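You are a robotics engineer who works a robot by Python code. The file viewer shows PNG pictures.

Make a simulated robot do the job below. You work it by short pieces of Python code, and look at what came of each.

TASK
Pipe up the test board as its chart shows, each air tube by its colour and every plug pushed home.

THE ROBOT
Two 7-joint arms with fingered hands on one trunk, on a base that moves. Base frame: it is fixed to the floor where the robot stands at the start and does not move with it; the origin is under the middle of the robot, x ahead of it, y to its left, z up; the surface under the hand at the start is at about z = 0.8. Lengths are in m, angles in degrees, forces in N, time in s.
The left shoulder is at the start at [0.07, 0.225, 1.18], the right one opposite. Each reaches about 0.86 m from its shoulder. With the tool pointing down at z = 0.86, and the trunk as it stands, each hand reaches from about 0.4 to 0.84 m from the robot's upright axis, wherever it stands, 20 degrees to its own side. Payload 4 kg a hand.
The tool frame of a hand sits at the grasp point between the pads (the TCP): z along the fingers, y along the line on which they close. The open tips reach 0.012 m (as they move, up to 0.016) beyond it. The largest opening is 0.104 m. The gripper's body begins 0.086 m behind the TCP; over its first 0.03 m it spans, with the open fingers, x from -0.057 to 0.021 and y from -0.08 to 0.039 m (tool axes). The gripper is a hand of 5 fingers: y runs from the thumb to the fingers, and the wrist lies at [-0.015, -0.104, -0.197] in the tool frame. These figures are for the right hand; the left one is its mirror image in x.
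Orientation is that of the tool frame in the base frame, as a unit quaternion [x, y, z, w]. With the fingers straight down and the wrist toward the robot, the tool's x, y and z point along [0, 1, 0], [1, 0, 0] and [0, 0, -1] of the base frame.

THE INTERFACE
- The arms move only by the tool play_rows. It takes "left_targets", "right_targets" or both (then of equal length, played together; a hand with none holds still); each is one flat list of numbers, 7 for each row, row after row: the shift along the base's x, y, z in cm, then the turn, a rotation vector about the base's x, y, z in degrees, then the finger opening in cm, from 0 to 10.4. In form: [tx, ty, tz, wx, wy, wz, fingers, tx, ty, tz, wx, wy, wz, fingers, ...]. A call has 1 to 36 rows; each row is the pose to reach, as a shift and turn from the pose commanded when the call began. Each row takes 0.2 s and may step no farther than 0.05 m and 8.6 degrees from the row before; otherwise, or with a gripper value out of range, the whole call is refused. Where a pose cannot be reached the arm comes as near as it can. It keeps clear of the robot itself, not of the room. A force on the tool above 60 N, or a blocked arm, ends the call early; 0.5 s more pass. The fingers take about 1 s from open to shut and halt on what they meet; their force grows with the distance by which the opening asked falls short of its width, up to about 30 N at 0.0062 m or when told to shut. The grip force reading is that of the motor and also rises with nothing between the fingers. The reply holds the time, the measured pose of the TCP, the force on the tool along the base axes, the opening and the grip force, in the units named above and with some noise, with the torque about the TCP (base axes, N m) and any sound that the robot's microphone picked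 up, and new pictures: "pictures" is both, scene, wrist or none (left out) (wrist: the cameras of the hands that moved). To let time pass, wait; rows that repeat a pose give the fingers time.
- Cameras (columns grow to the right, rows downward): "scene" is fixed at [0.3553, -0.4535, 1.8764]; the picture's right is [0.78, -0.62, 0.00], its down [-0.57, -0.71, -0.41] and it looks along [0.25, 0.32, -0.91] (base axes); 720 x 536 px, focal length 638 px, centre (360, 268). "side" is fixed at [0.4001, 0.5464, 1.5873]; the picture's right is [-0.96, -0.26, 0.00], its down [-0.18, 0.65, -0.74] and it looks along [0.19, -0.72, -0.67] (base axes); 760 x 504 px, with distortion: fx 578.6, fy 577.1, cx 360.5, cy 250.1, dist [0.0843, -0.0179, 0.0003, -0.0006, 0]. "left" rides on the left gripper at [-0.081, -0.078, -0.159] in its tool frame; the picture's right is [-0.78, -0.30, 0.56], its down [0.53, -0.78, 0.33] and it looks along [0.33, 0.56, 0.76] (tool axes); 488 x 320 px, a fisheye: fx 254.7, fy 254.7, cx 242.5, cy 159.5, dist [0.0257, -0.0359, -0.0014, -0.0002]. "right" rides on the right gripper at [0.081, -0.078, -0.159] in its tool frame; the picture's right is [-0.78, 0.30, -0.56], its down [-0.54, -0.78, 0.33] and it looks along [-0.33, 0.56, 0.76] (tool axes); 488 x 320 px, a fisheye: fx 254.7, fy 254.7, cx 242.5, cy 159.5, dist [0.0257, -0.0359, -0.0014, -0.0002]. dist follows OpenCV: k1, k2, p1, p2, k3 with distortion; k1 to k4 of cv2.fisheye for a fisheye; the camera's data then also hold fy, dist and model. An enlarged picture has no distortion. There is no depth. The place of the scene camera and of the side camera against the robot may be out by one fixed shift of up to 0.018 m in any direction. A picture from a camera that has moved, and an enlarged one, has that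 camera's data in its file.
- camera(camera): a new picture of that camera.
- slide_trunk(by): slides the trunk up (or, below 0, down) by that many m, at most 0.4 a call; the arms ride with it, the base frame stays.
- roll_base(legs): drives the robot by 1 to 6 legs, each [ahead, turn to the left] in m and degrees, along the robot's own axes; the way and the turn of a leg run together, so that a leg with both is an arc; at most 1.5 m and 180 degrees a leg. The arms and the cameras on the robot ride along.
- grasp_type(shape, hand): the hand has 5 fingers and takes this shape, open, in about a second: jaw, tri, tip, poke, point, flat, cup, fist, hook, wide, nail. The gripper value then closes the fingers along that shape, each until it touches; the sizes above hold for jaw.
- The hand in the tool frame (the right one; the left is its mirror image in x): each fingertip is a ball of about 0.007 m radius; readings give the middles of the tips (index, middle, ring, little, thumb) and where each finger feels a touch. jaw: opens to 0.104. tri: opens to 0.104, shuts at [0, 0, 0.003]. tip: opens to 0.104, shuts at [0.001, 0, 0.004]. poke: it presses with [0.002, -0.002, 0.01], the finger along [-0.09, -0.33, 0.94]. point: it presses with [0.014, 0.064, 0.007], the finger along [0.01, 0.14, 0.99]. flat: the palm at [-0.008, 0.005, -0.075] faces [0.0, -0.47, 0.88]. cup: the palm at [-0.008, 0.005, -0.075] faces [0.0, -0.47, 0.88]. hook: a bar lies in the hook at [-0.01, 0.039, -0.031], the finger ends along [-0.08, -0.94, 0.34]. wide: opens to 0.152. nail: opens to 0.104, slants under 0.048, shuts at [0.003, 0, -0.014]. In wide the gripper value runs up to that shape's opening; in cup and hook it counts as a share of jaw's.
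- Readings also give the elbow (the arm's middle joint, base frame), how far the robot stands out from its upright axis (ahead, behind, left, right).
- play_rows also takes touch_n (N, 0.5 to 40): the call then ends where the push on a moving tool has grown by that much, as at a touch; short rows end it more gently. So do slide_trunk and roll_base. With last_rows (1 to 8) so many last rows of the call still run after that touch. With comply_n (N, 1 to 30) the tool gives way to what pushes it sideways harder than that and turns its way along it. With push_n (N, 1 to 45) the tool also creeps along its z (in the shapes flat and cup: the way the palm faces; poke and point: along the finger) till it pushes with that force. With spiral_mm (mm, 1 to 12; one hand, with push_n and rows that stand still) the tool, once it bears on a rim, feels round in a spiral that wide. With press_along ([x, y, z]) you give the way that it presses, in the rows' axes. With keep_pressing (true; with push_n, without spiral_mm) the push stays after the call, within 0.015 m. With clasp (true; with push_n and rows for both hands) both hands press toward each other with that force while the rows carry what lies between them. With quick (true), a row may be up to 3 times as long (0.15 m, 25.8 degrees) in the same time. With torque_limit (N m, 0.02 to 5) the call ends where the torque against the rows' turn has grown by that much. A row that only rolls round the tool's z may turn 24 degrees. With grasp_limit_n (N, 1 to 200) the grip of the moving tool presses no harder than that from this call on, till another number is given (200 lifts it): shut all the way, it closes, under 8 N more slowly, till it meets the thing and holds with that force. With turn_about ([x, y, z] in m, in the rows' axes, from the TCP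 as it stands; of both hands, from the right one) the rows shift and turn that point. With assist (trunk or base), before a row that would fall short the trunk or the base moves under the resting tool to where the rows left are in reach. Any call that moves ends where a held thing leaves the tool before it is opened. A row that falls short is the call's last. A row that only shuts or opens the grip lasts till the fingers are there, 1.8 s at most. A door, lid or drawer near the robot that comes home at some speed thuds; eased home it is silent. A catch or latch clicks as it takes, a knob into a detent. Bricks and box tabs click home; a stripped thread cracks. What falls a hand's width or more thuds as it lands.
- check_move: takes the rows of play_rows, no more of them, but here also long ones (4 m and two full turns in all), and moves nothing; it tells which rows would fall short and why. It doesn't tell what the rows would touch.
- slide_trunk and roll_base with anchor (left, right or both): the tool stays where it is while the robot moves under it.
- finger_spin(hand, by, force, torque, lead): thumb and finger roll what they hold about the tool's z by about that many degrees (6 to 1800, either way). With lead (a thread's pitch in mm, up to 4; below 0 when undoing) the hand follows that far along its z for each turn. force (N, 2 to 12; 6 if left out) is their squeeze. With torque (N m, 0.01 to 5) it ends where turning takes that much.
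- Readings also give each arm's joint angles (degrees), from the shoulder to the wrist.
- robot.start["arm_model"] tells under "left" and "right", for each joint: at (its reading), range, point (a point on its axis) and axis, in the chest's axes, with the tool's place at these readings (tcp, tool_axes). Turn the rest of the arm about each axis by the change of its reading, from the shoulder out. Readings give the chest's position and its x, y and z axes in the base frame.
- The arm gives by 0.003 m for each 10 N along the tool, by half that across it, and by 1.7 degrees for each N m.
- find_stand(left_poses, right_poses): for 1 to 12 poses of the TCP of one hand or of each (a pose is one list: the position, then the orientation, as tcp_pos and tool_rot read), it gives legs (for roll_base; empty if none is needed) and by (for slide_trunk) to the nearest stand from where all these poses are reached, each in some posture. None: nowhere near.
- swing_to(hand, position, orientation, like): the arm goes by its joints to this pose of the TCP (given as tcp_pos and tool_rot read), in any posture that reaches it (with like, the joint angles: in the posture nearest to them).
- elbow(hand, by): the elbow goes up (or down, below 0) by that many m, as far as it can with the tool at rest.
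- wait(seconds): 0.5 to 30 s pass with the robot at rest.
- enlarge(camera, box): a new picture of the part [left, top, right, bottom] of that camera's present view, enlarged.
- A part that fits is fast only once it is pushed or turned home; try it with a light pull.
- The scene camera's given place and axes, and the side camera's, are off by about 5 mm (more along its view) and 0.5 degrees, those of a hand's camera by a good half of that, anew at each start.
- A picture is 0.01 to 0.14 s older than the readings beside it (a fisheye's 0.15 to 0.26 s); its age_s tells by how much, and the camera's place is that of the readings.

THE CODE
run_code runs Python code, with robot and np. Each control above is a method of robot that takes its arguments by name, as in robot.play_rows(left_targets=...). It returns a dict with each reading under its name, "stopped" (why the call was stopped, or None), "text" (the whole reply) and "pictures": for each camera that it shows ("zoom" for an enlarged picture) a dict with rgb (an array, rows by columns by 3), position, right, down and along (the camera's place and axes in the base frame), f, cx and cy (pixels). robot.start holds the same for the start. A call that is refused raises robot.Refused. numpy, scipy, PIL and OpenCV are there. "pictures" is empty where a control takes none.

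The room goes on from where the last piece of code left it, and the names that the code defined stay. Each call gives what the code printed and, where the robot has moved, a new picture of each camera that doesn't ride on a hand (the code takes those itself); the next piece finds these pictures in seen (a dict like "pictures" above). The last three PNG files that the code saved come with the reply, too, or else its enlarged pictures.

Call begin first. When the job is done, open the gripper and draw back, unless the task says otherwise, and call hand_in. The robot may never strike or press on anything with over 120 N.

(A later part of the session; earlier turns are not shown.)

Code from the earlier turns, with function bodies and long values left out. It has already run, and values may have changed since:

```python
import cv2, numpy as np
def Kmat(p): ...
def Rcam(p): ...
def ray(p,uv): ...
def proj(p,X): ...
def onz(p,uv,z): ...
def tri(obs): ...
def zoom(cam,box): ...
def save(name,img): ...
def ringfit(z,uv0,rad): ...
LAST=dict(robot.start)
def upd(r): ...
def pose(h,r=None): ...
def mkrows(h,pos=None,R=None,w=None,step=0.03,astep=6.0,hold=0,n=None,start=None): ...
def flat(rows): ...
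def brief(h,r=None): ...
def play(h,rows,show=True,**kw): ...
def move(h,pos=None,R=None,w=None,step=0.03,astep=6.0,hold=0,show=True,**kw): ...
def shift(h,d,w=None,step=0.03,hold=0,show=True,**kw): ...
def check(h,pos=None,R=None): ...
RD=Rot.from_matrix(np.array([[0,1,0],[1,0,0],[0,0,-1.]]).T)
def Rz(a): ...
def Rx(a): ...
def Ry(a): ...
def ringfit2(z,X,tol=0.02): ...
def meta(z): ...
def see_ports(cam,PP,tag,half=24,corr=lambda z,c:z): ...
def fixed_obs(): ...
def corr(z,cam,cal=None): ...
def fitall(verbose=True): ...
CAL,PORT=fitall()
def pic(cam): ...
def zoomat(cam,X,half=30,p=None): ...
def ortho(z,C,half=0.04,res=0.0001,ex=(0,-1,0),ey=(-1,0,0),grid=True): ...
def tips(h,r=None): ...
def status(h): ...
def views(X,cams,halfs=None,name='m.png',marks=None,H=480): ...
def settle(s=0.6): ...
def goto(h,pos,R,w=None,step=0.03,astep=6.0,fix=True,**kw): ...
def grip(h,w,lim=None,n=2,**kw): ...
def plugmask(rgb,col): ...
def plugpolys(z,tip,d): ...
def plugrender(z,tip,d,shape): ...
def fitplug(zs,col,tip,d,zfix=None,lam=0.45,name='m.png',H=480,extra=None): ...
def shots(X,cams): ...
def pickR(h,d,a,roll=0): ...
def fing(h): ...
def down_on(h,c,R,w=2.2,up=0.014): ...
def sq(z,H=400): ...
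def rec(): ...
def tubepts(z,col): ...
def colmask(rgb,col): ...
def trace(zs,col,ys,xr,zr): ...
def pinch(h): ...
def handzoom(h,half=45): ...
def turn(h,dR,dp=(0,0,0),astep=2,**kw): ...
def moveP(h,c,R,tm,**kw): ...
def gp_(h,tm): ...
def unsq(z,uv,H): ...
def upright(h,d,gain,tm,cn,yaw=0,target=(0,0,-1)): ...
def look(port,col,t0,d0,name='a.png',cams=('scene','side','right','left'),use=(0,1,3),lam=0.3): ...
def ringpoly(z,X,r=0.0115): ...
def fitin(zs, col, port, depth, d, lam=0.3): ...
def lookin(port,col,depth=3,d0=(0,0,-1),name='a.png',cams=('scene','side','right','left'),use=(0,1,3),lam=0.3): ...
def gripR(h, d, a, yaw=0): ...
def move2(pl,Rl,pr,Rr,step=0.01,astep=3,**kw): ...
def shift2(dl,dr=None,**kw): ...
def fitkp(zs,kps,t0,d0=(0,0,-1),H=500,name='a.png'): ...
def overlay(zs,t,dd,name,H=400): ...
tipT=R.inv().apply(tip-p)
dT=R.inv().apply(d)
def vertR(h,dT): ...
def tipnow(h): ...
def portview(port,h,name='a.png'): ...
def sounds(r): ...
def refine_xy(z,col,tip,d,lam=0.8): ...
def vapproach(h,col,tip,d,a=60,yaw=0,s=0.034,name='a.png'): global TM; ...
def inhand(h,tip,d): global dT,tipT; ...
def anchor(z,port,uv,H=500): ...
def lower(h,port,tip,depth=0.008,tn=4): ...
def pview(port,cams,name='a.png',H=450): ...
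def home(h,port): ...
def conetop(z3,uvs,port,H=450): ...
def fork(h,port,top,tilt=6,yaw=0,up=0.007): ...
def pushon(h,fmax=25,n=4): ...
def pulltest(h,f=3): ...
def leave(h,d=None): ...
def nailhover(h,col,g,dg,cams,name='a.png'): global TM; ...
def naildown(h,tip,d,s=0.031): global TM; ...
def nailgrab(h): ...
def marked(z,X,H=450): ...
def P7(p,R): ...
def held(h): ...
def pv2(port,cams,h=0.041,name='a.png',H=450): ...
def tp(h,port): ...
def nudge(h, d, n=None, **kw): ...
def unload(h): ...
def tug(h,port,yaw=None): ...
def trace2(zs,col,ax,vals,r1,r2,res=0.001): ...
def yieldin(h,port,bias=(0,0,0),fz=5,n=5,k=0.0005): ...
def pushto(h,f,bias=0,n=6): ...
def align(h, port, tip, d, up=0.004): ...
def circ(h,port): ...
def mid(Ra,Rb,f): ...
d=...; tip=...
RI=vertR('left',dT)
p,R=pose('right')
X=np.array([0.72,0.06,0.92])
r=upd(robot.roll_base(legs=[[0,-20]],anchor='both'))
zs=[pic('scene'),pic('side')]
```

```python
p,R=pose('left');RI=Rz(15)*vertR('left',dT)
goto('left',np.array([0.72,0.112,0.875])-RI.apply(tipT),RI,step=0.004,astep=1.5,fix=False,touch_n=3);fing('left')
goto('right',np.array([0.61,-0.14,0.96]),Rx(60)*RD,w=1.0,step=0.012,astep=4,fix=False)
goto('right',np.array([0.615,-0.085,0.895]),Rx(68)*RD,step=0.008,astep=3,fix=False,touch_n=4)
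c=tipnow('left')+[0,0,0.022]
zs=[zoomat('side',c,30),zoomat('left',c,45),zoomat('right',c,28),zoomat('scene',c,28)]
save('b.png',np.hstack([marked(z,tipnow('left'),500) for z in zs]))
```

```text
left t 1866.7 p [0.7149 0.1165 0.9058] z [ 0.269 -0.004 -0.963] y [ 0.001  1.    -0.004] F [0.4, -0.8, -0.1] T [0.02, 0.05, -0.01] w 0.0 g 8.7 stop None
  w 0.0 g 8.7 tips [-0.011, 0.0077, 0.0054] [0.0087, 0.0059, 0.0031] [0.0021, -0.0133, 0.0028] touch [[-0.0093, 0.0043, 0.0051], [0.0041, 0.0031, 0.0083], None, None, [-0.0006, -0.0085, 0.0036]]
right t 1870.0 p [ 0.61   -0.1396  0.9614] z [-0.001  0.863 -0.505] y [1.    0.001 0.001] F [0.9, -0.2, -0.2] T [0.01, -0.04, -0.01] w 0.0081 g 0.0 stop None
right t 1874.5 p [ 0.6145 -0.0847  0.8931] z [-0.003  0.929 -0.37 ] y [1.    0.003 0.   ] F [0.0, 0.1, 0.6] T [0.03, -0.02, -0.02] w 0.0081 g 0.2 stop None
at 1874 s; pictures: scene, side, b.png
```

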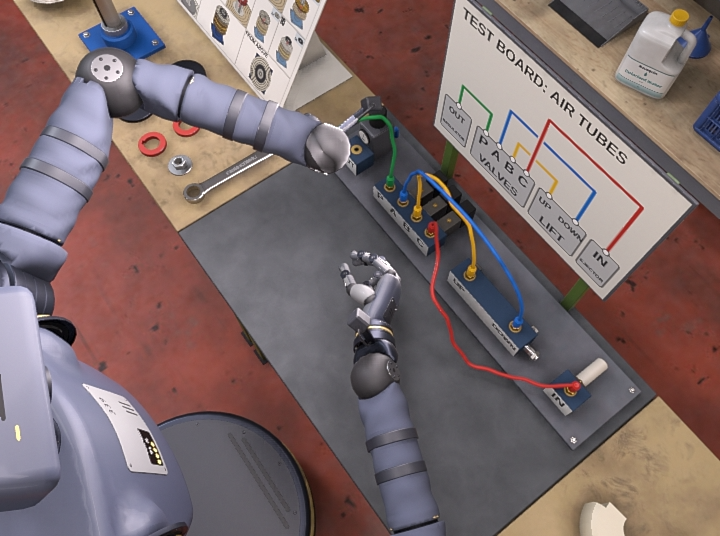

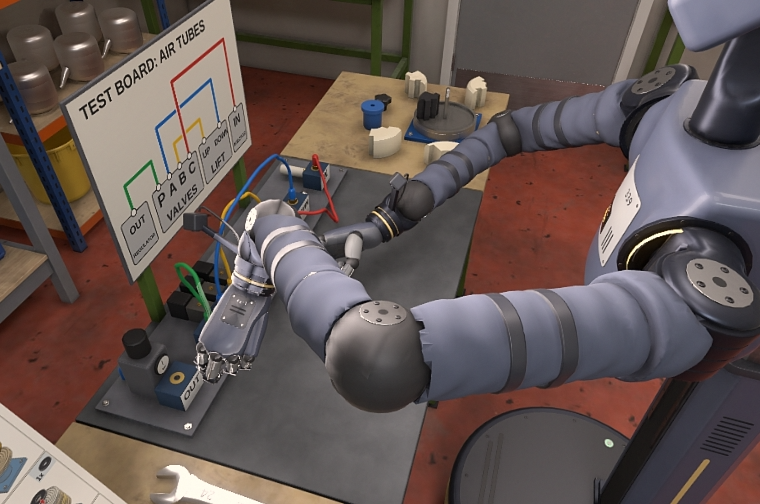

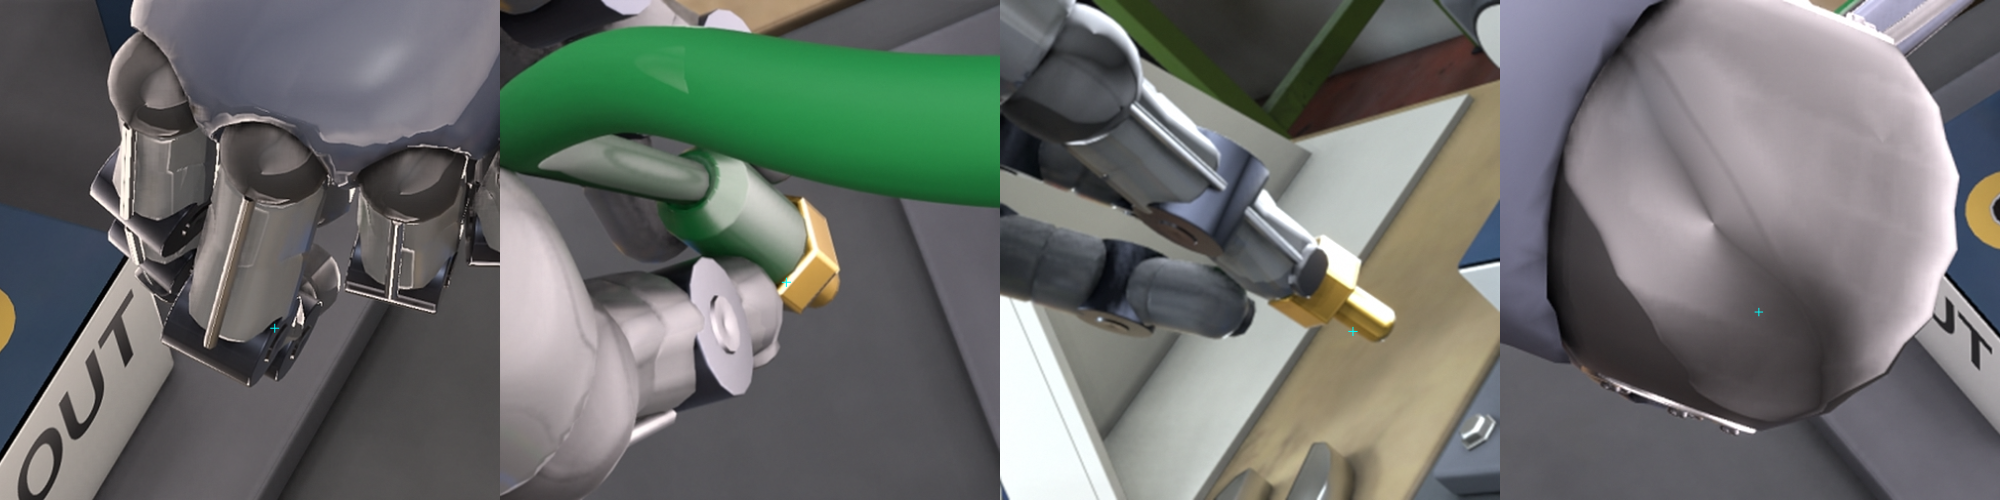

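```python
tip,d=fitkp(zs[1:3],[(0,47,(190,180)),(0,22,(280,243)),(0,0,(318,290)),(1,0,(387,328)),(1,13,(342,297))],tipnow('left'))
inhand('left',tip,d);RI=vertR('left',dT);print(RI.apply([0,0,1]),RI.apply([0,1,0]))
for i in (0,1,4):
    q=tips('left')[i]-tip;print(i,round(-q@d*1000,1),((q-d*(q@d))*1000).round(1),round(np.linalg.norm(q-d*(q@d))*1000,1))
fing('left')
```

```text
tip [0.725  0.1126 0.8676] dir [ 0.113 -0.12  -0.986] res [ 0.9  0.1 -1.4  0.1  1.2 -0.   0.5  0.4 -1.1 -0.2]
in tool [ 0.0006 -0.0037  0.0395] [ 0.157 -0.116  0.981]
[ 0.1586  0.1137 -0.9808] [0.0069 0.9932 0.1163]
0 36.6 [ 6.1  7.2 -0.2] 9.4
1 35.6 [-13.6   5.5  -2.2] 14.8
4 34.7 [ -7.4 -13.6   0.8] 15.5
  w 0.0 g 8.4 tips [-0.011, 0.0077, 0.0054] [0.0087, 0.0059, 0.0031] [0.0021, -0.0133, 0.0028] touch [[-0.0094, 0.0038, 0.0062], [0.0038, 0.0027, 0.0079], None, None, [-0.0013, -0.0094, 0.0034]]
at 1874 s; pictures: a.png
```

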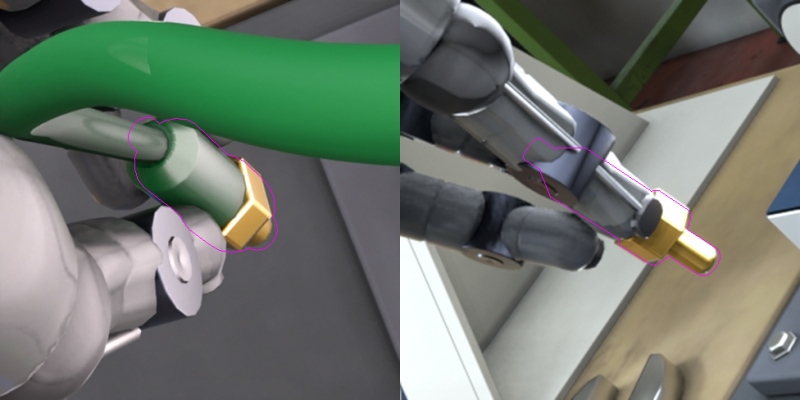

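```python
goto('left',PORT['OUT']+[-0.035,0,0.016]-RI.apply(tipT),RI,step=0.003,astep=1.2,fix=False,touch_n=3);fing('left')
goto('left',PORT['OUT']+[-0.003,0,0.011]-RI.apply(tipT),RI,step=0.002,astep=1.2,touch_n=2.5);fing('left')
c=PORT['OUT']+[0,0,0.02]
zs=[zoomat('side',c,30),zoomat('left',c,45),zoomat('right',c,24),zoomat('scene',c,28)]
save('b.png',np.hstack([marked(z,np.array([PORT['OUT'],tipnow('left')]),500) for z in zs]))
```

```text
left t 1878.0 p [0.7469 0.1107 0.905 ] z [ 0.16   0.105 -0.982] y [0.003 0.994 0.107] F [-0.9, 0.1, 0.5] T [-0.01, -0.02, 0.02] w 0.0 g 8.2 stop None
  w 0.0 g 8.2 tips [-0.011, 0.0077, 0.0054] [0.0087, 0.0059, 0.0031] [0.0021, -0.0133, 0.0028] touch [[-0.0091, 0.0039, 0.0047], [0.0048, 0.0031, 0.0085], None, None, [-0.0016, -0.0093, 0.0046]]
left t 1883.6 p [0.7789 0.1139 0.8978] z [ 0.164  0.11  -0.98 ] y [0.011 0.994 0.113] F [-0.4, 0.8, 0.0] T [-0.04, 0.01, 0.02] w 0.0 g 8.0 stop None
  w 0.0 g 8.0 tips [-0.0109, 0.0085, 0.0061] [0.0099, 0.0026, 0.0032] [0.0025, -0.0127, 0.0039] touch [[-0.0077, 0.0052, 0.0047], [0.0036, -0.0001, 0.0065], None, None, [0.0005, -0.0073, 0.0035]]
at 1884 s; pictures: scene, side, b.png
```

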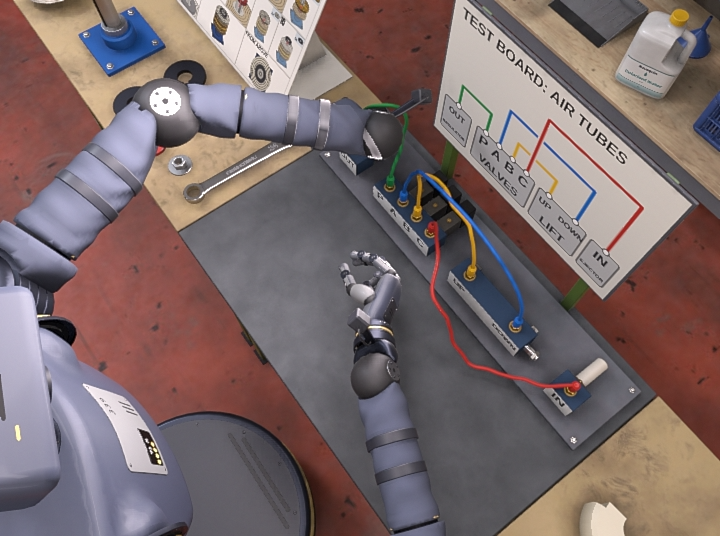

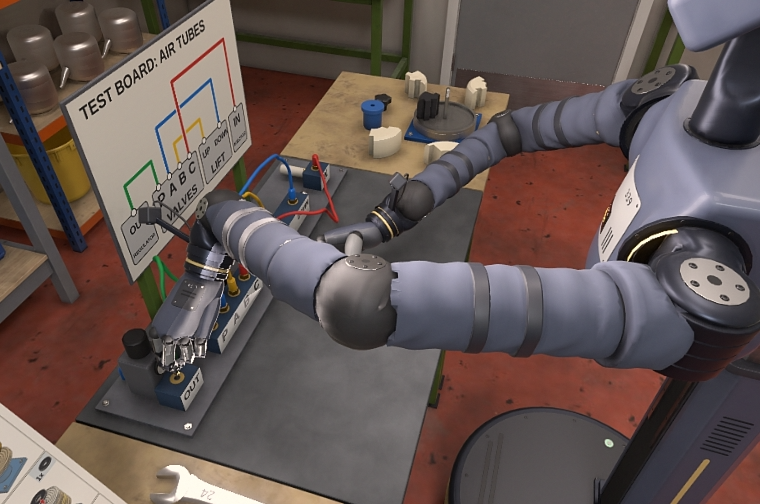

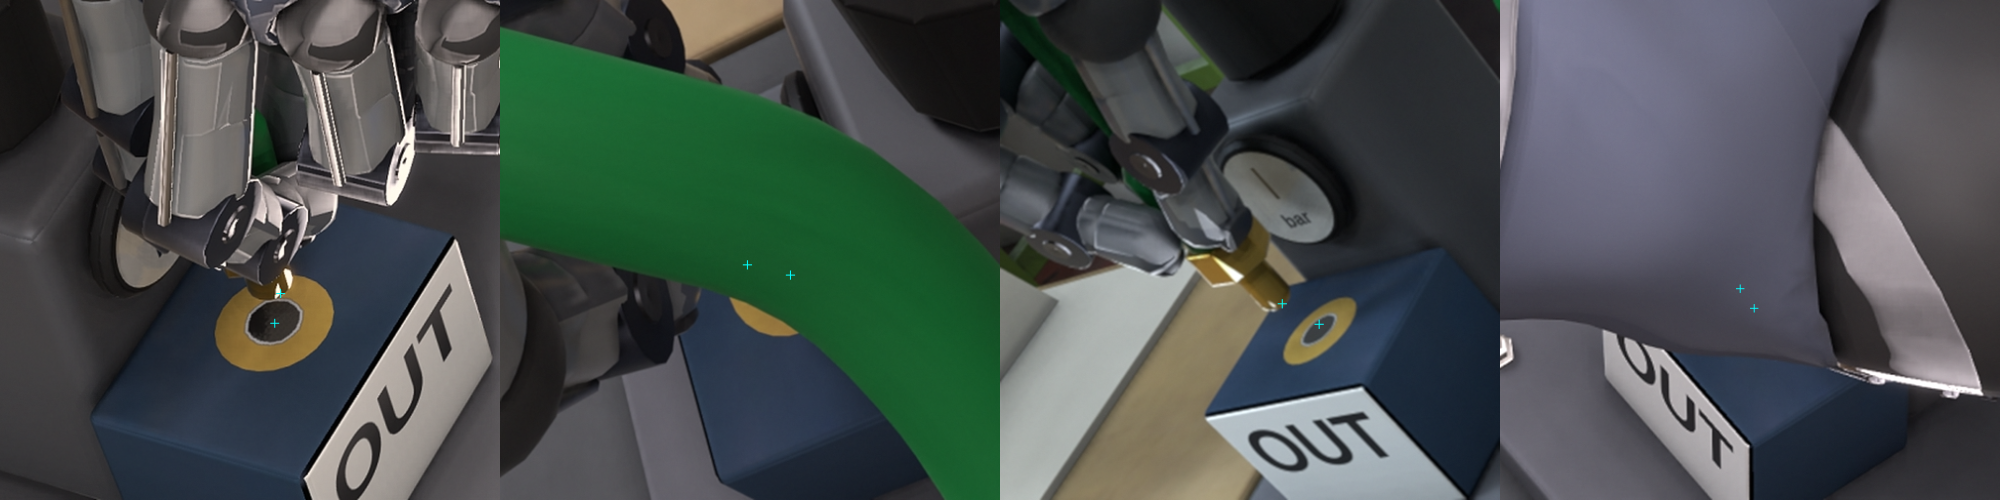

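```python
za=[anchor(zs[0],'OUT',(274,321)),anchor(zs[2],'OUT',(319,330))]
X,e=tri([(za[0],unsq(za[0],(274,290),500)),(za[1],unsq(za[1],(278,300),500))]);print((X-PORT['OUT'])*1000,e)
tp('left','OUT')
t=tips('left');m=(t[0]+t[4])/2;dd=X-m;print(np.linalg.norm(dd),dd/np.linalg.norm(dd))
z4=[zoomat('side',PORT['OUT']+[0,0,0.012],18),zoomat('right',PORT['OUT']+[0,0,0.016],16)]
V=np.array([X+[0,0,k*0.005] for k in range(8)])
save('a.png',np.hstack([marked(z,V+(PORT['OUT']-PORT['OUT']),700) for z in z4]))
```

```text
anchor mm [ 0.  -0.3]
  anchor mm [0.  1.5]
[-2.7365  0.623  12.0965] [0.5, 0.5]
tips-port [[2.3, 8.2, 46.6], [-18.8, 2.6, 45.4], [-11.5, -12.7, 44.2]]
0.033437110508676725 [ 0.0559  0.0863 -0.9947]
at 1884 s; pictures: a.png
```

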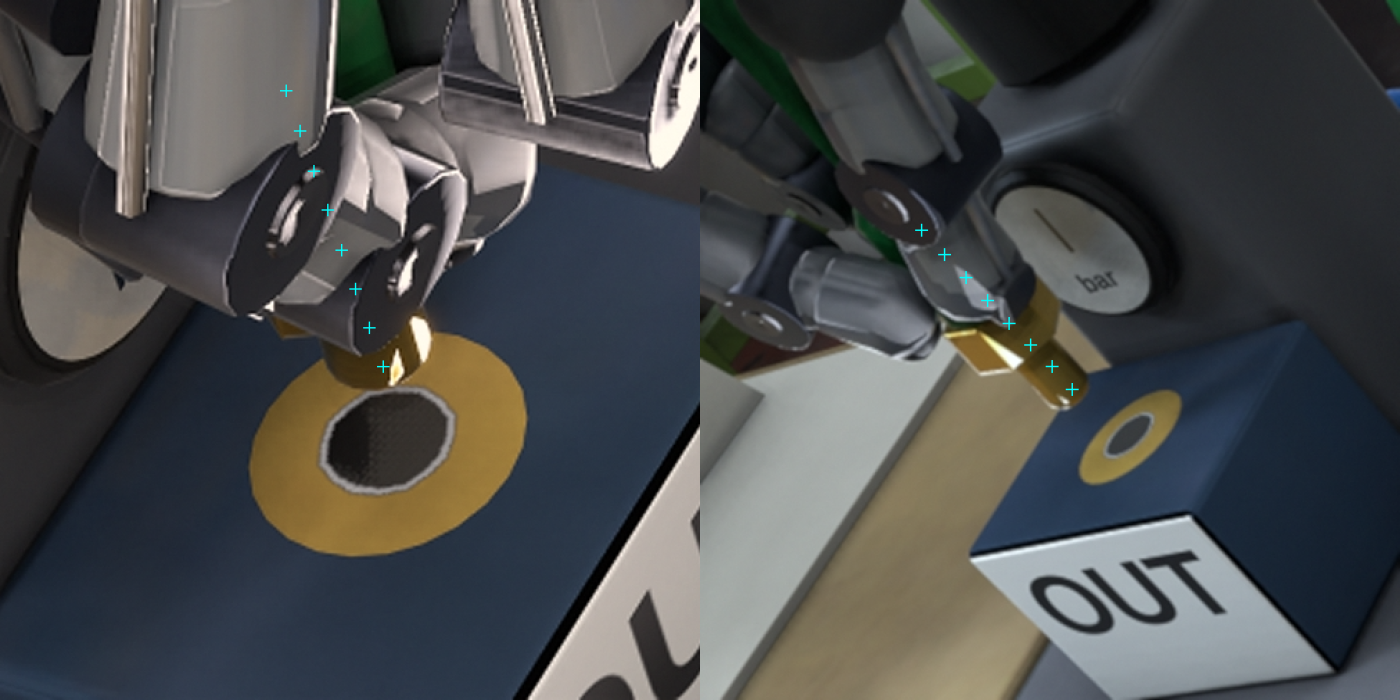

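```python
align('left','OUT',X,np.array([0.056,0.08,-0.995])/np.linalg.norm([0.056,0.08,-0.995]),up=0.005);settle(1);fing('left');tp('left','OUT')
z4=[zoomat('side',PORT['OUT']+[0,0,0.012],18),zoomat('right',PORT['OUT']+[0,0,0.016],16)]
V=np.array([PORT['OUT']+[0,0,k*0.005] for k in range(9)])
save('a.png',np.hstack([marked(z,V,700) for z in z4]))
```

```text
in tool [-0.0006 -0.003   0.0382] [ 0.108 -0.032  0.994]
left t 1886.9 p [0.7854 0.1179 0.8924] z [ 0.106  0.027 -0.994] y [0.016 0.999 0.029] F [-0.9, -0.4, -0.3] T [0.02, 0.01, 0.0] w 0.0 g 8.5 stop None
tip-port [1.5 1.4 6.4]
  w 0.0 g 8.0 tips [-0.0109, 0.0085, 0.0061] [0.0099, 0.0026, 0.0032] [0.0031, -0.0106, 0.0033] touch [[-0.0087, 0.0058, 0.0054], [0.0038, 0.0002, 0.0066], None, None, [-0.0002, -0.0073, 0.0031]]
tips-port [[8.6, 11.7, 39.7], [-12.5, 6.2, 40.3], [-6.0, -7.1, 40.5]]
at 1888 s; pictures: scene, side, a.png
```

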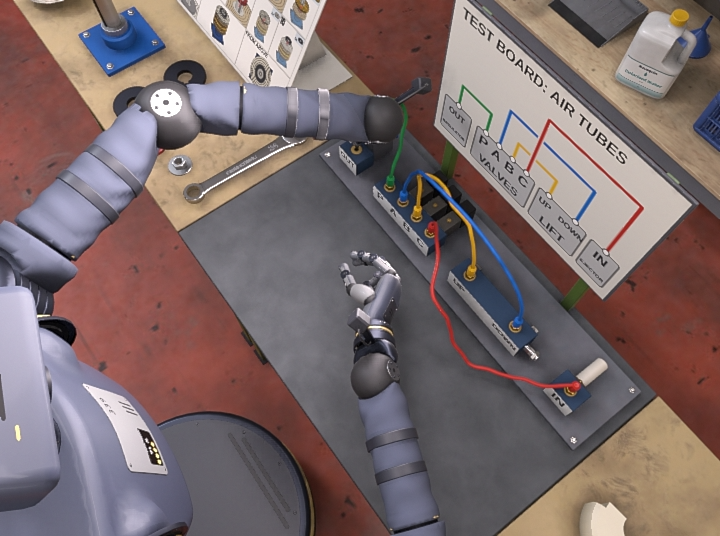

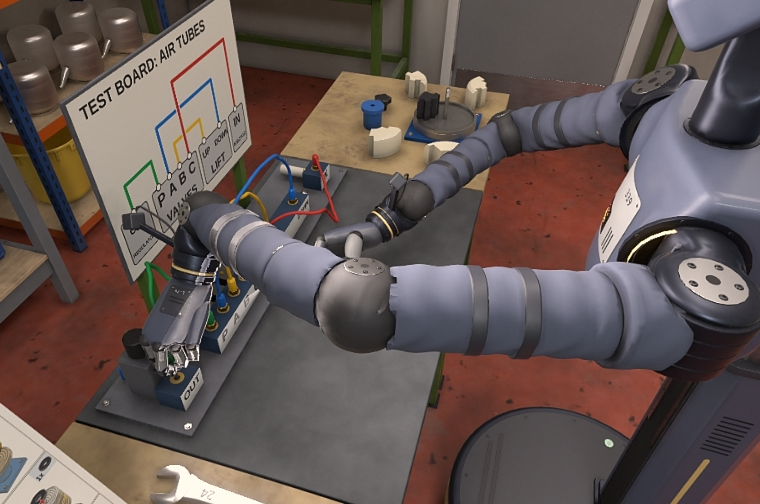

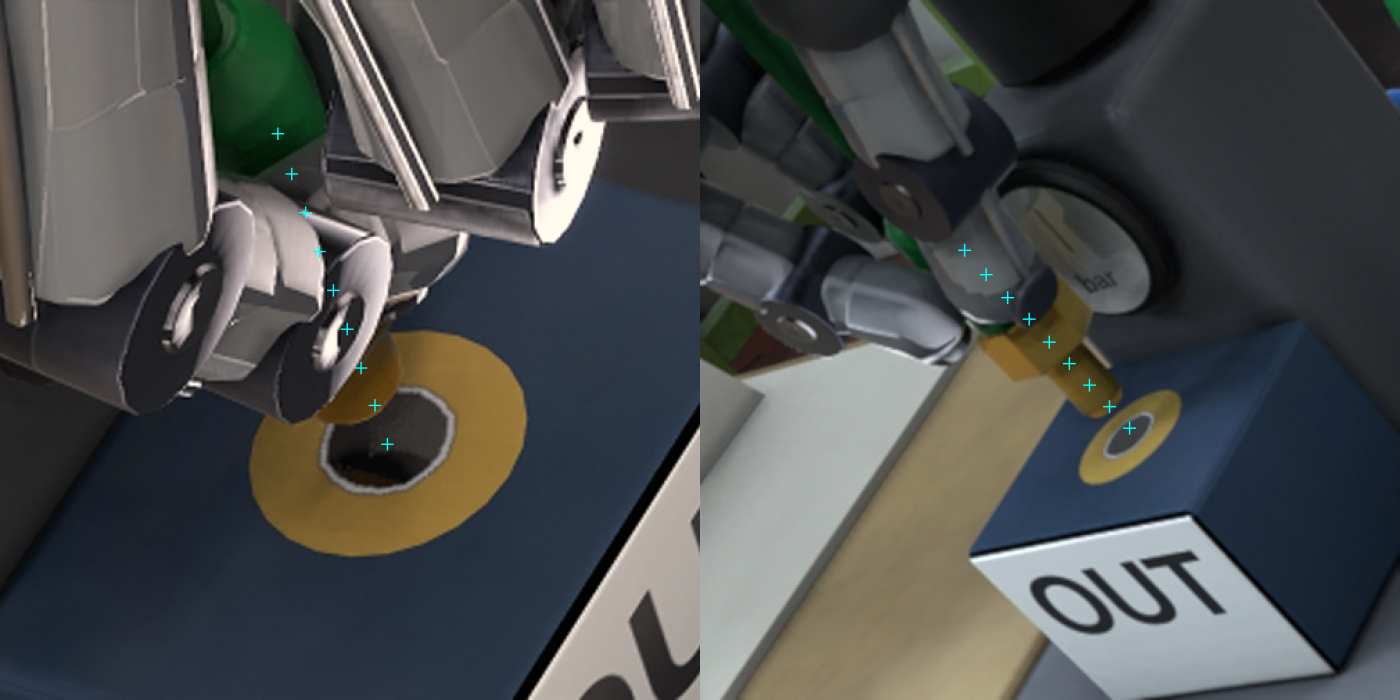

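```python
za=[anchor(z4[0],'OUT',(388,441),700),anchor(z4[1],'OUT',(430,437),700)]
X,e=tri([(za[0],unsq(za[0],(353,398),700)),(za[1],unsq(za[1],(403,402),700))]);print((X-PORT['OUT'])*1000,e)
inhand('left',X,np.array([0,0,-1.]))
lower('left','OUT',X,depth=0.008,tn=4);tp('left','OUT')
z4=[zoomat('side',PORT['OUT']+[0,0,0.012],18),zoomat('right',PORT['OUT']+[0,0,0.016],16)]
save('a.png',np.hstack([marked(z,V,700) for z in z4]))
```

```text
anchor mm [ 0.1 -0.2]
  anchor mm [0.2 1.7]
[1.2231 0.8478 6.8104] [0.3, 0.3]
in tool [-0.0003 -0.0035  0.0378] [ 0.106 -0.029  0.994]
left t 1892.0 p [0.7841 0.1149 0.8821] z [ 0.106  0.027 -0.994] y [0.018 0.999 0.029] F [-0.5, 0.6, 0.3] T [0.05, -0.01, 0.01] w 0.0 g 11.8 stop stopped in row 18 (left hand): the force on the tool changed by as much as was asked; the commanded pose now lies on the row's line, as far along as the tool got
  w 0.0 g 8.2 tips [-0.0109, 0.0085, 0.0061] [0.0099, 0.0026, 0.0032] [0.0024, -0.0104, 0.003] touch [[-0.0087, 0.0062, 0.0048], [0.0038, -0.0013, 0.0068], None, None, [-0.0004, -0.0057, 0.004]]
tip-port [ 0.  -2.1 -3.1] [-0.36, 0.43, 1.29] []
tips-port [[7.4, 8.8, 29.8], [-13.7, 3.3, 30.4], [-6.5, -9.9, 31.0]]
at 1893 s; pictures: scene, side, a.png
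```

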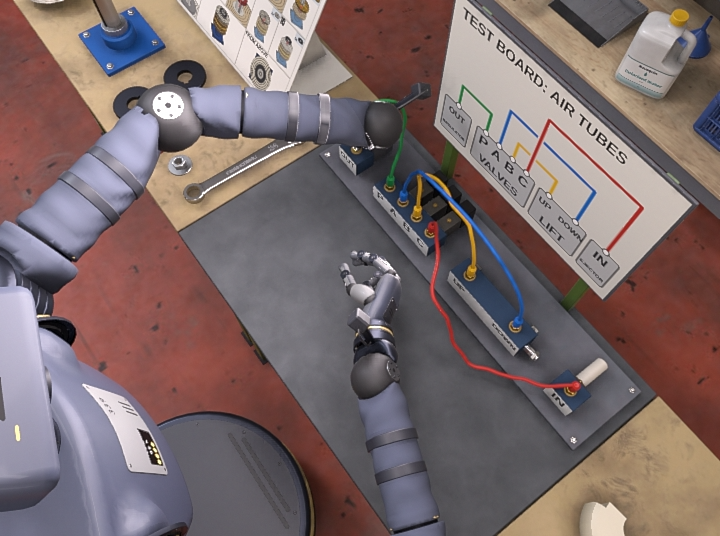

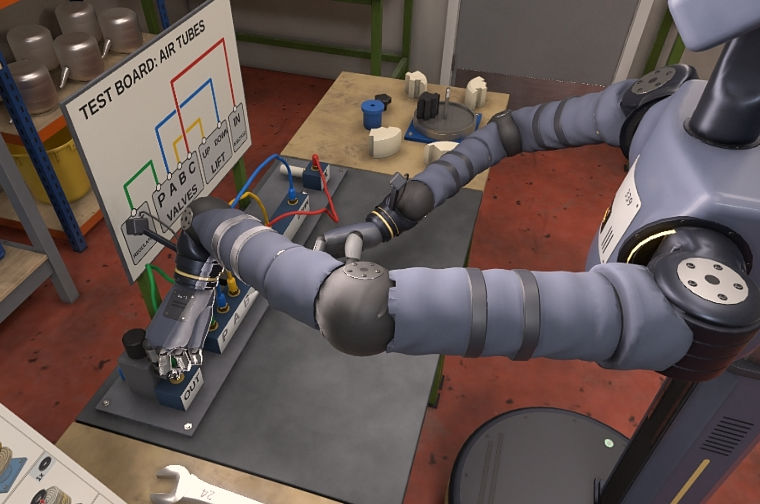

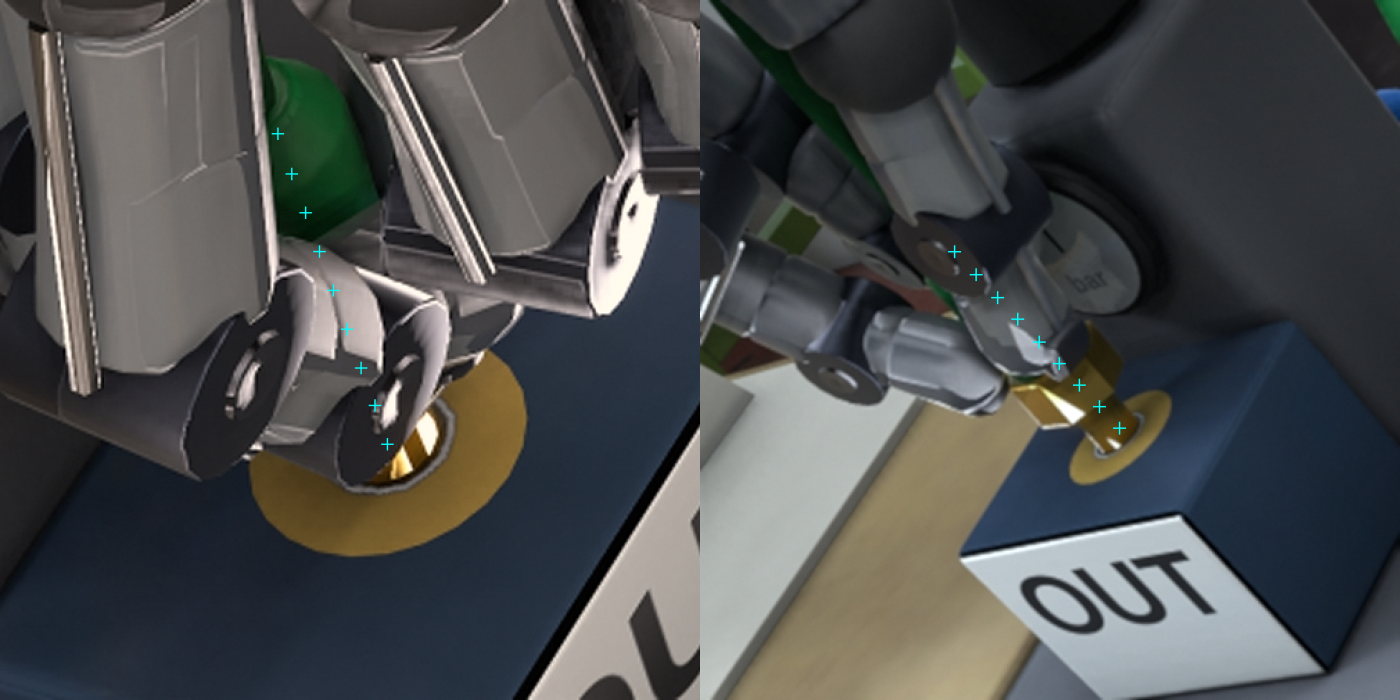

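```python
def oview(name='a.png'):
    z4=[zoomat('side',PORT['OUT']+[0,0,0.016],20),zoomat('right',PORT['OUT']+[0,0,0.018],16),zoomat('left',PORT['OUT']+[0,0,0.02],30)]
    save(name,np.hstack([marked(z,V,600) for z in z4]));return z4
s=pushto('left',7.5,n=4);fing('left');tp('left','OUT');print(((tipnow('left')-PORT['OUT'])*1000).round(1))
z4=oview()
```

```text
[0.7833 0.1146 0.8797] [-1.08, 0.36, 4.61] [] 
[0.7848 0.1161 0.8783] [-0.51, -0.71, 5.36] [] 
[0.7844 0.1161 0.8781] [-0.64, 0.08, 6.85] [] 
  w 0.0 g 12.2 tips [-0.0124, 0.0088, 0.0058] [0.0091, 0.0003, 0.0017] [0.003, -0.0089, 0.0031] touch [[-0.008, 0.0061, 0.005], None, None, None, [-0.0002, -0.0062, 0.0032]]
tips-port [[9.1, 10.3, 26.0], [-12.9, 2.2, 27.5], [-6.9, -7.1, 26.4]]
[ 0.3 -0.6 -7.5]
at 1897 s; pictures: scene, side, a.png
```

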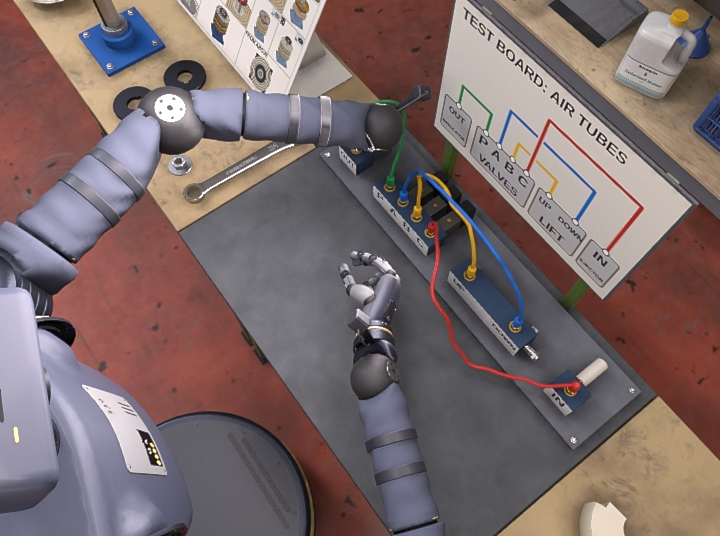

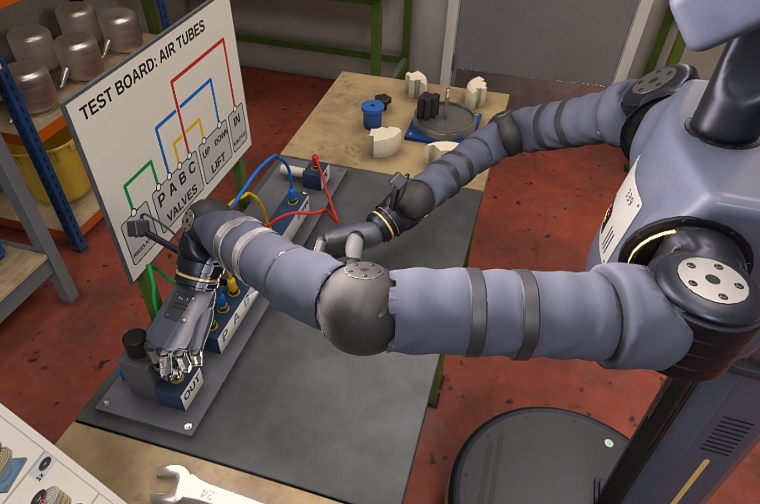

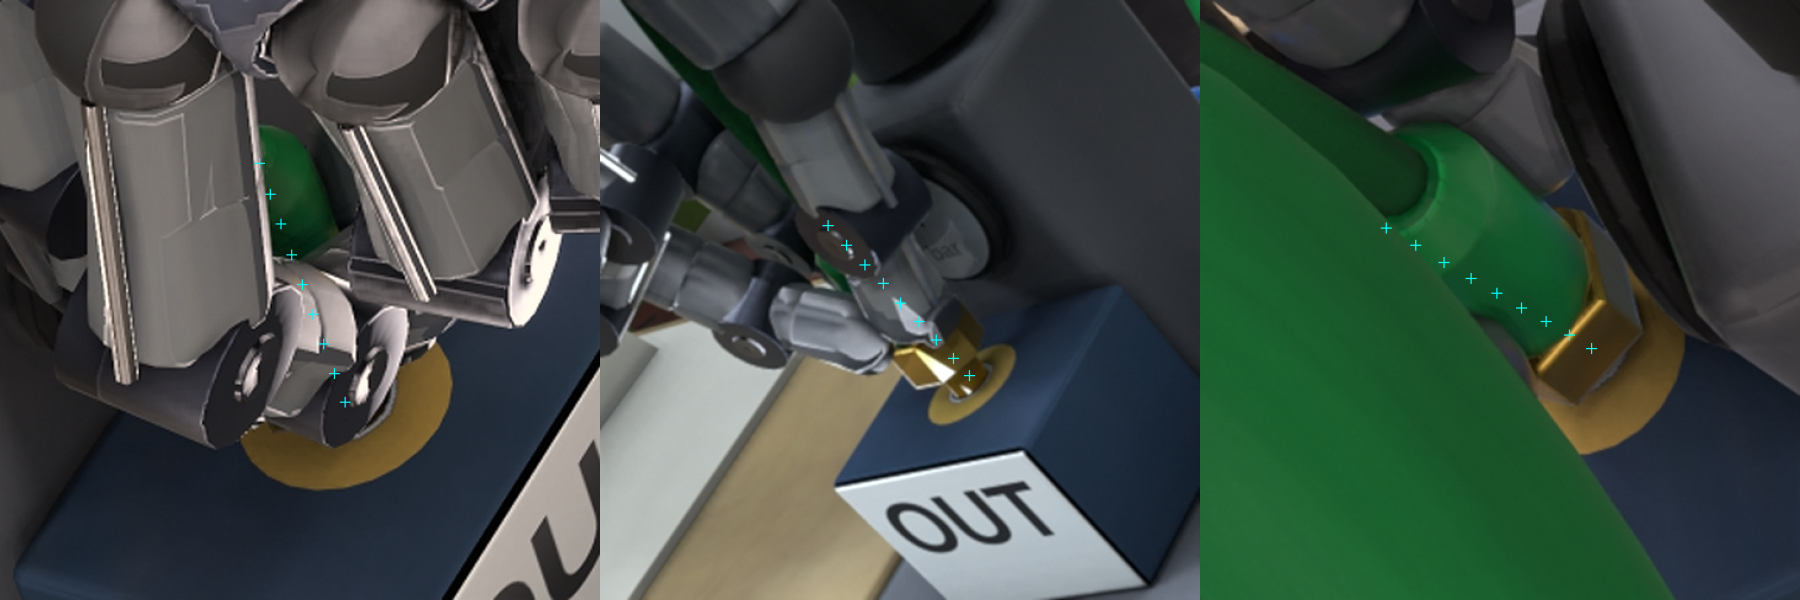

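```python
nudge('left',[-0.002,-0.0005,0],n=2)
s=pushto('left',10,n=3);fing('left');tp('left','OUT')
z4=oview()
```

```text
[0.7836 0.1141 0.8799] [0.79, 0.77, 5.12] [] 
[0.784  0.1129 0.8781] [0.23, 0.9, 9.96] [] 
  w 0.0 g 11.8 tips [-0.0124, 0.0088, 0.0058] [0.0091, 0.0003, 0.0017] [0.003, -0.0089, 0.0031] touch [[-0.0086, 0.0064, 0.0044], None, None, None, [0.0004, -0.0064, 0.0037]]
tips-port [[8.7, 7.2, 26.1], [-13.3, -1.1, 27.4], [-7.2, -10.3, 26.3]]
at 1900 s; pictures: scene, side, a.png
```

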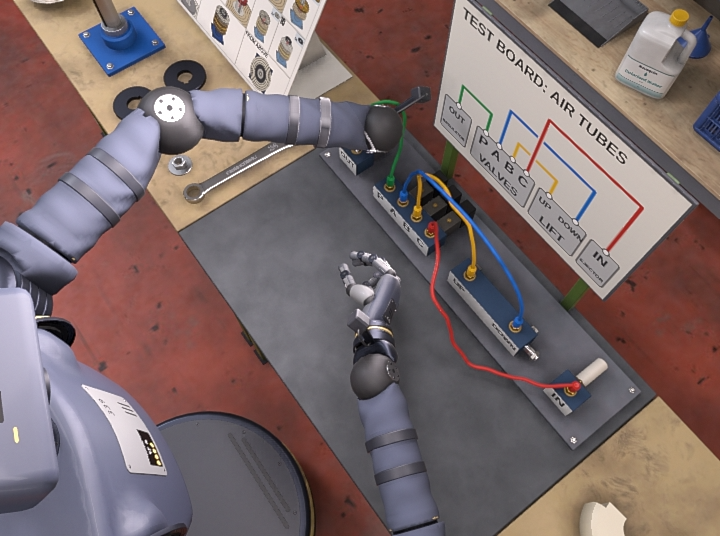

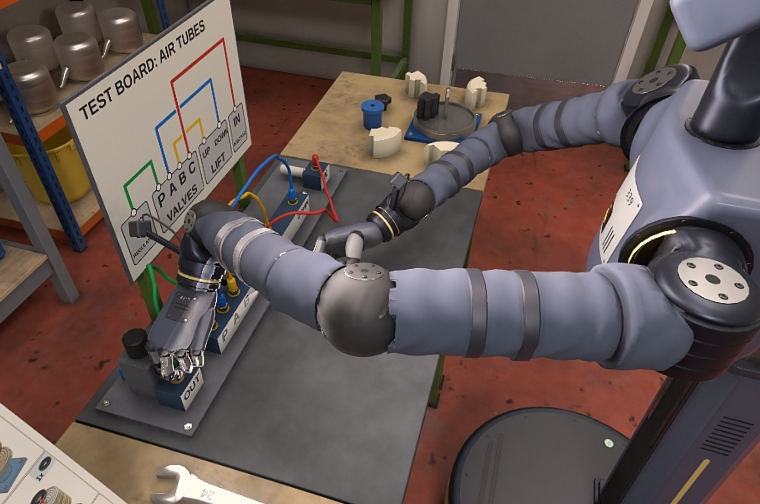

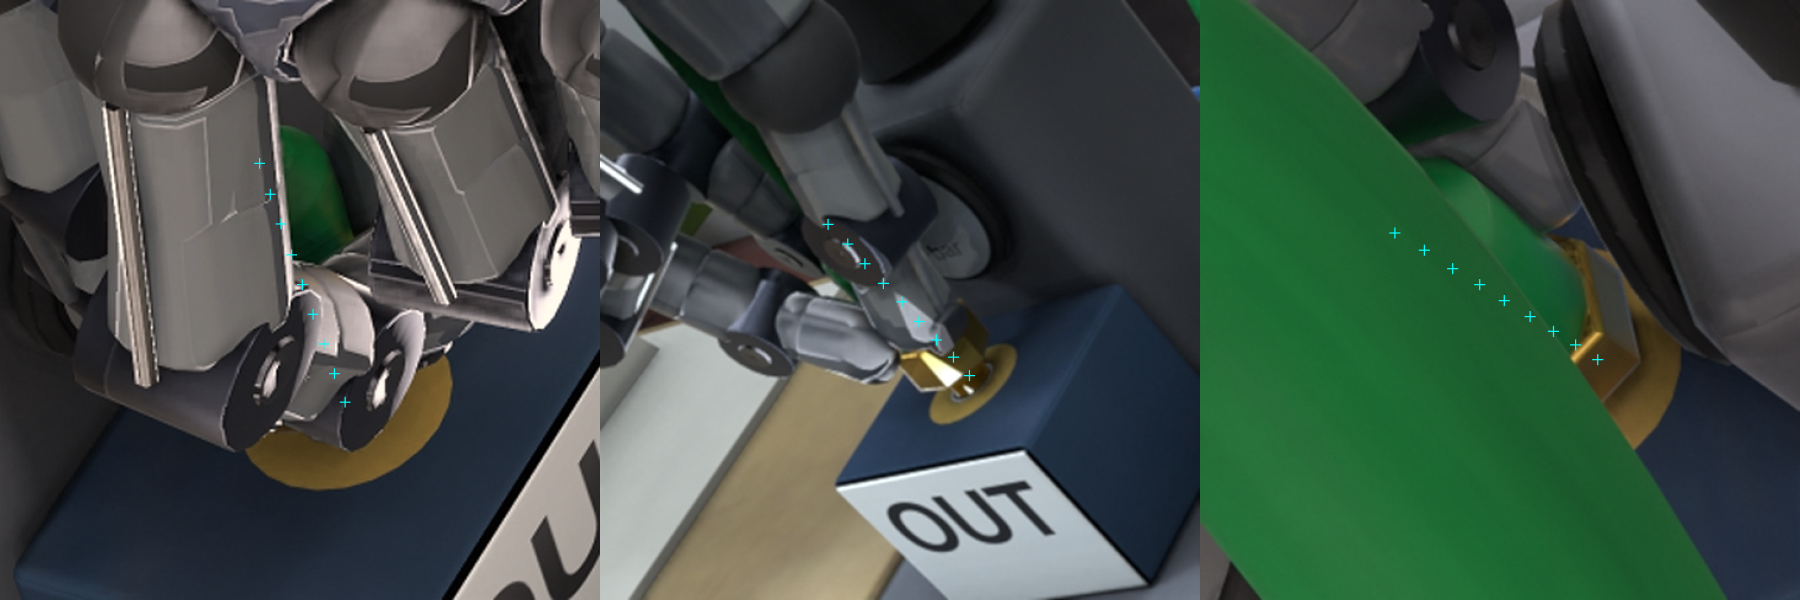

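```python
nudge('left',[0.0003,0.001,0],n=2)
grip('left',0,17,n=3,show=False);settle();fing('left');print(LAST['left_mean force'])
for i in range(3):
    s=nudge('left',[0,0,-0.0018],n=2);tp('left','OUT')
    F=LAST['left_mean force']
    if s or np.hypot(*F[:2])>3.5 or tips('left')[0][2]-PORT['OUT'][2]<0.019: break
fing('left')
z4=oview()
```

```text
[0.7838 0.1149 0.8771] [-0.27, 0.09, 9.89] [] 
  w 0.0 g 17.1 tips [-0.0075, 0.0101, 0.0057] [0.0104, -0.0018, -0.0004] [0.0037, -0.01, 0.0027] touch [[-0.006, 0.0071, 0.0063], None, None, None, [0.0023, -0.0058, 0.003]]
[-0.89, -0.22, 5.68]
[0.7825 0.1148 0.8711] [-1.35, -0.24, 3.84] ['heard: snap'] 
tips-port [[5.8, 8.6, 18.7], [-16.6, -1.1, 21.0], [-10.2, -9.0, 19.3]]
  w 0.0 g 17.4 tips [-0.011, 0.0083, 0.0059] [0.0108, -0.0016, 0.0009] [0.0044, -0.0095, 0.003] touch [[-0.0094, 0.0056, 0.0038], None, None, None, [0.0031, -0.0067, 0.0027]]
at 1904 s; pictures: scene, side, a.png
```

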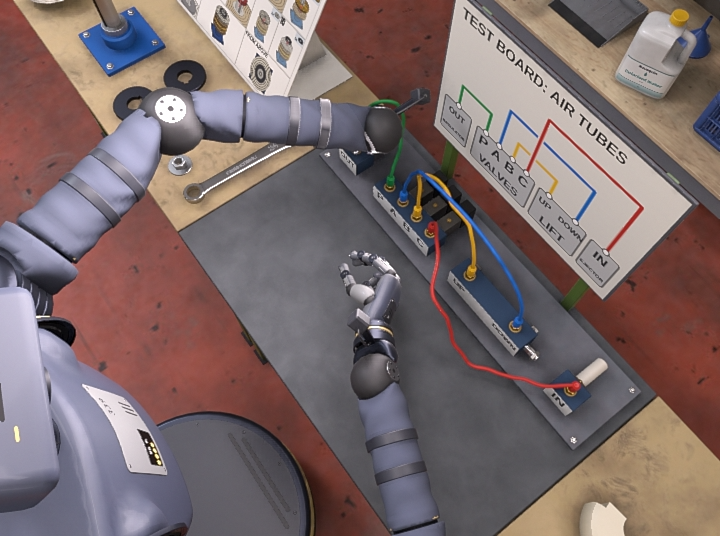

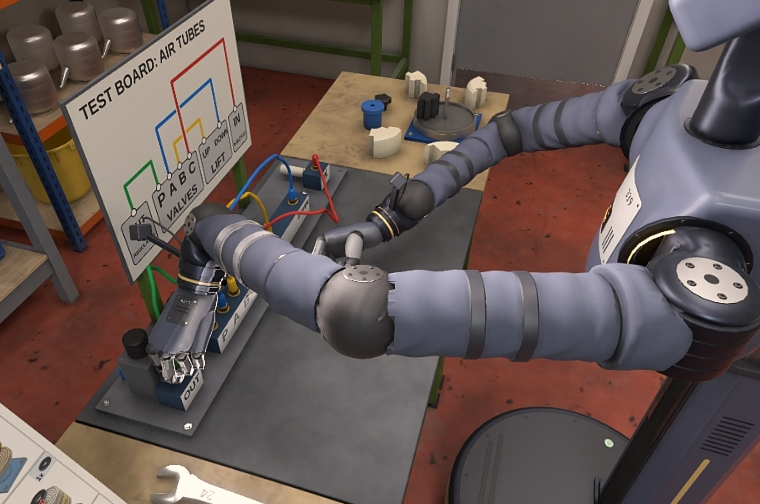

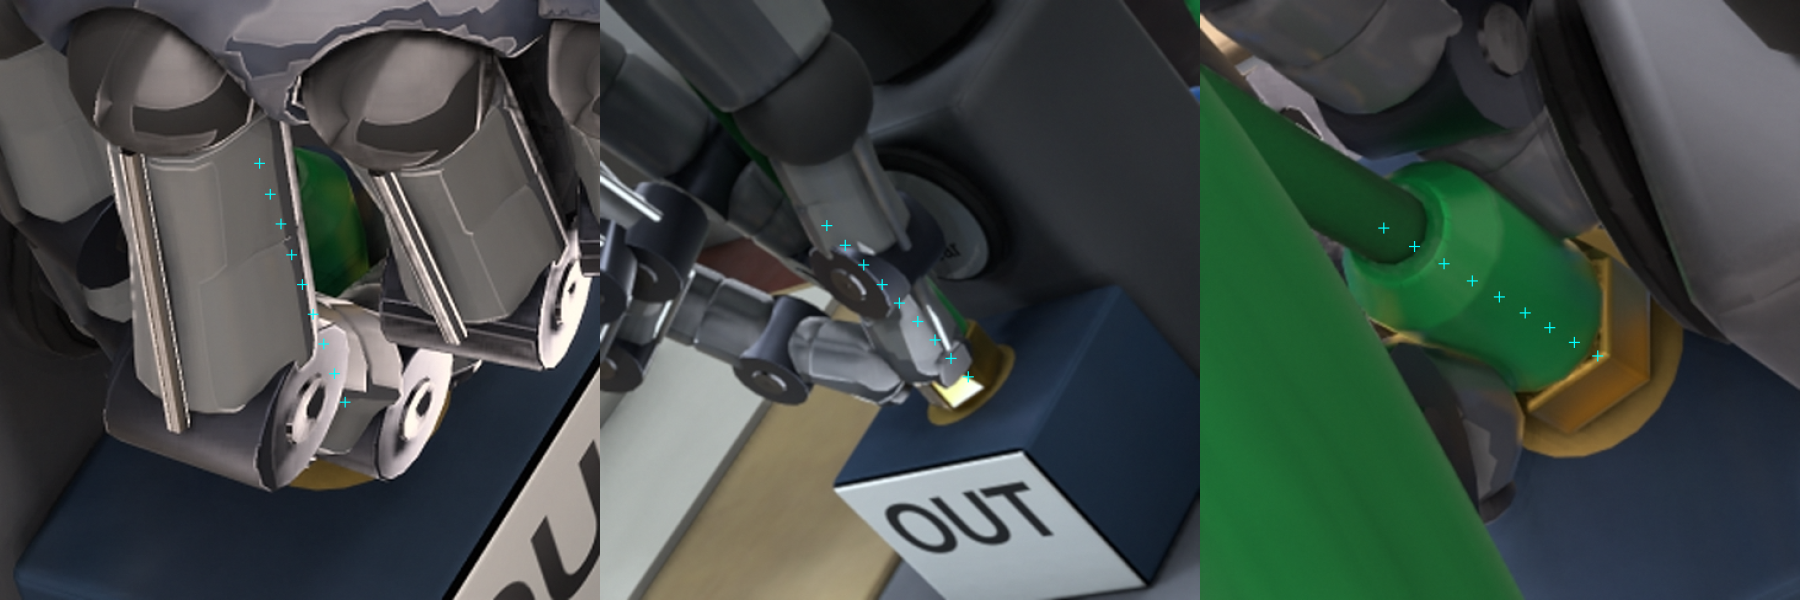

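```python
grip('left',0,11,n=2,show=False);settle();print(LAST['left_mean force'])
for i in range(7):
    if LAST['left_mean force'][2]<-3: break
    nudge('left',[0,0,0.0012],n=2)
fing('left');z4=oview('b.png')
nudge('left',[0,0,-0.0015],n=2)
grip('left',2.4,200,n=3,show=False);settle();tp('left','OUT');print(LAST['left_mean force'])
shift('left',[-0.045,0,0.012],step=0.004,touch_n=3)
z4=oview()
```

```text
[-0.4, -0.1, 4.97]
[0.7825 0.1151 0.8711] [-0.66, -0.29, 4.38] [] 
[0.7828 0.1152 0.8711] [0.42, 0.1, 2.98] [] 
[0.7826 0.1143 0.8716] [0.09, 0.28, -0.98] [] 
[0.7829 0.1144 0.8719] [-0.76, 0.42, -3.77] [] 
  w 0.0 g 11.1 tips [-0.0096, 0.0088, 0.0059] [0.0108, -0.0016, 0.0009] [0.0038, -0.0109, 0.0025] touch [[-0.0066, 0.0057, 0.0042], None, None, None, [0.0019, -0.0071, 0.0031]]
[0.7822 0.1143 0.8718] [1.08, -0.94, 2.16] [] 
tips-port [[2.3, 21.2, 20.9], [-14.5, 21.5, 19.1], [-6.1, -18.2, 19.7]]
[-0.25, -0.15, -0.43]
left t 1917.7 p [0.7377 0.1167 0.885 ] z [ 0.104  0.035 -0.994] y [0.016 0.999 0.037] F [-0.7, -0.1, -0.7] T [0.02, -0.01, 0.01] w 0.0243 g 0.0 stop None
at 1918 s; pictures: scene, side, b.png, a.png
```

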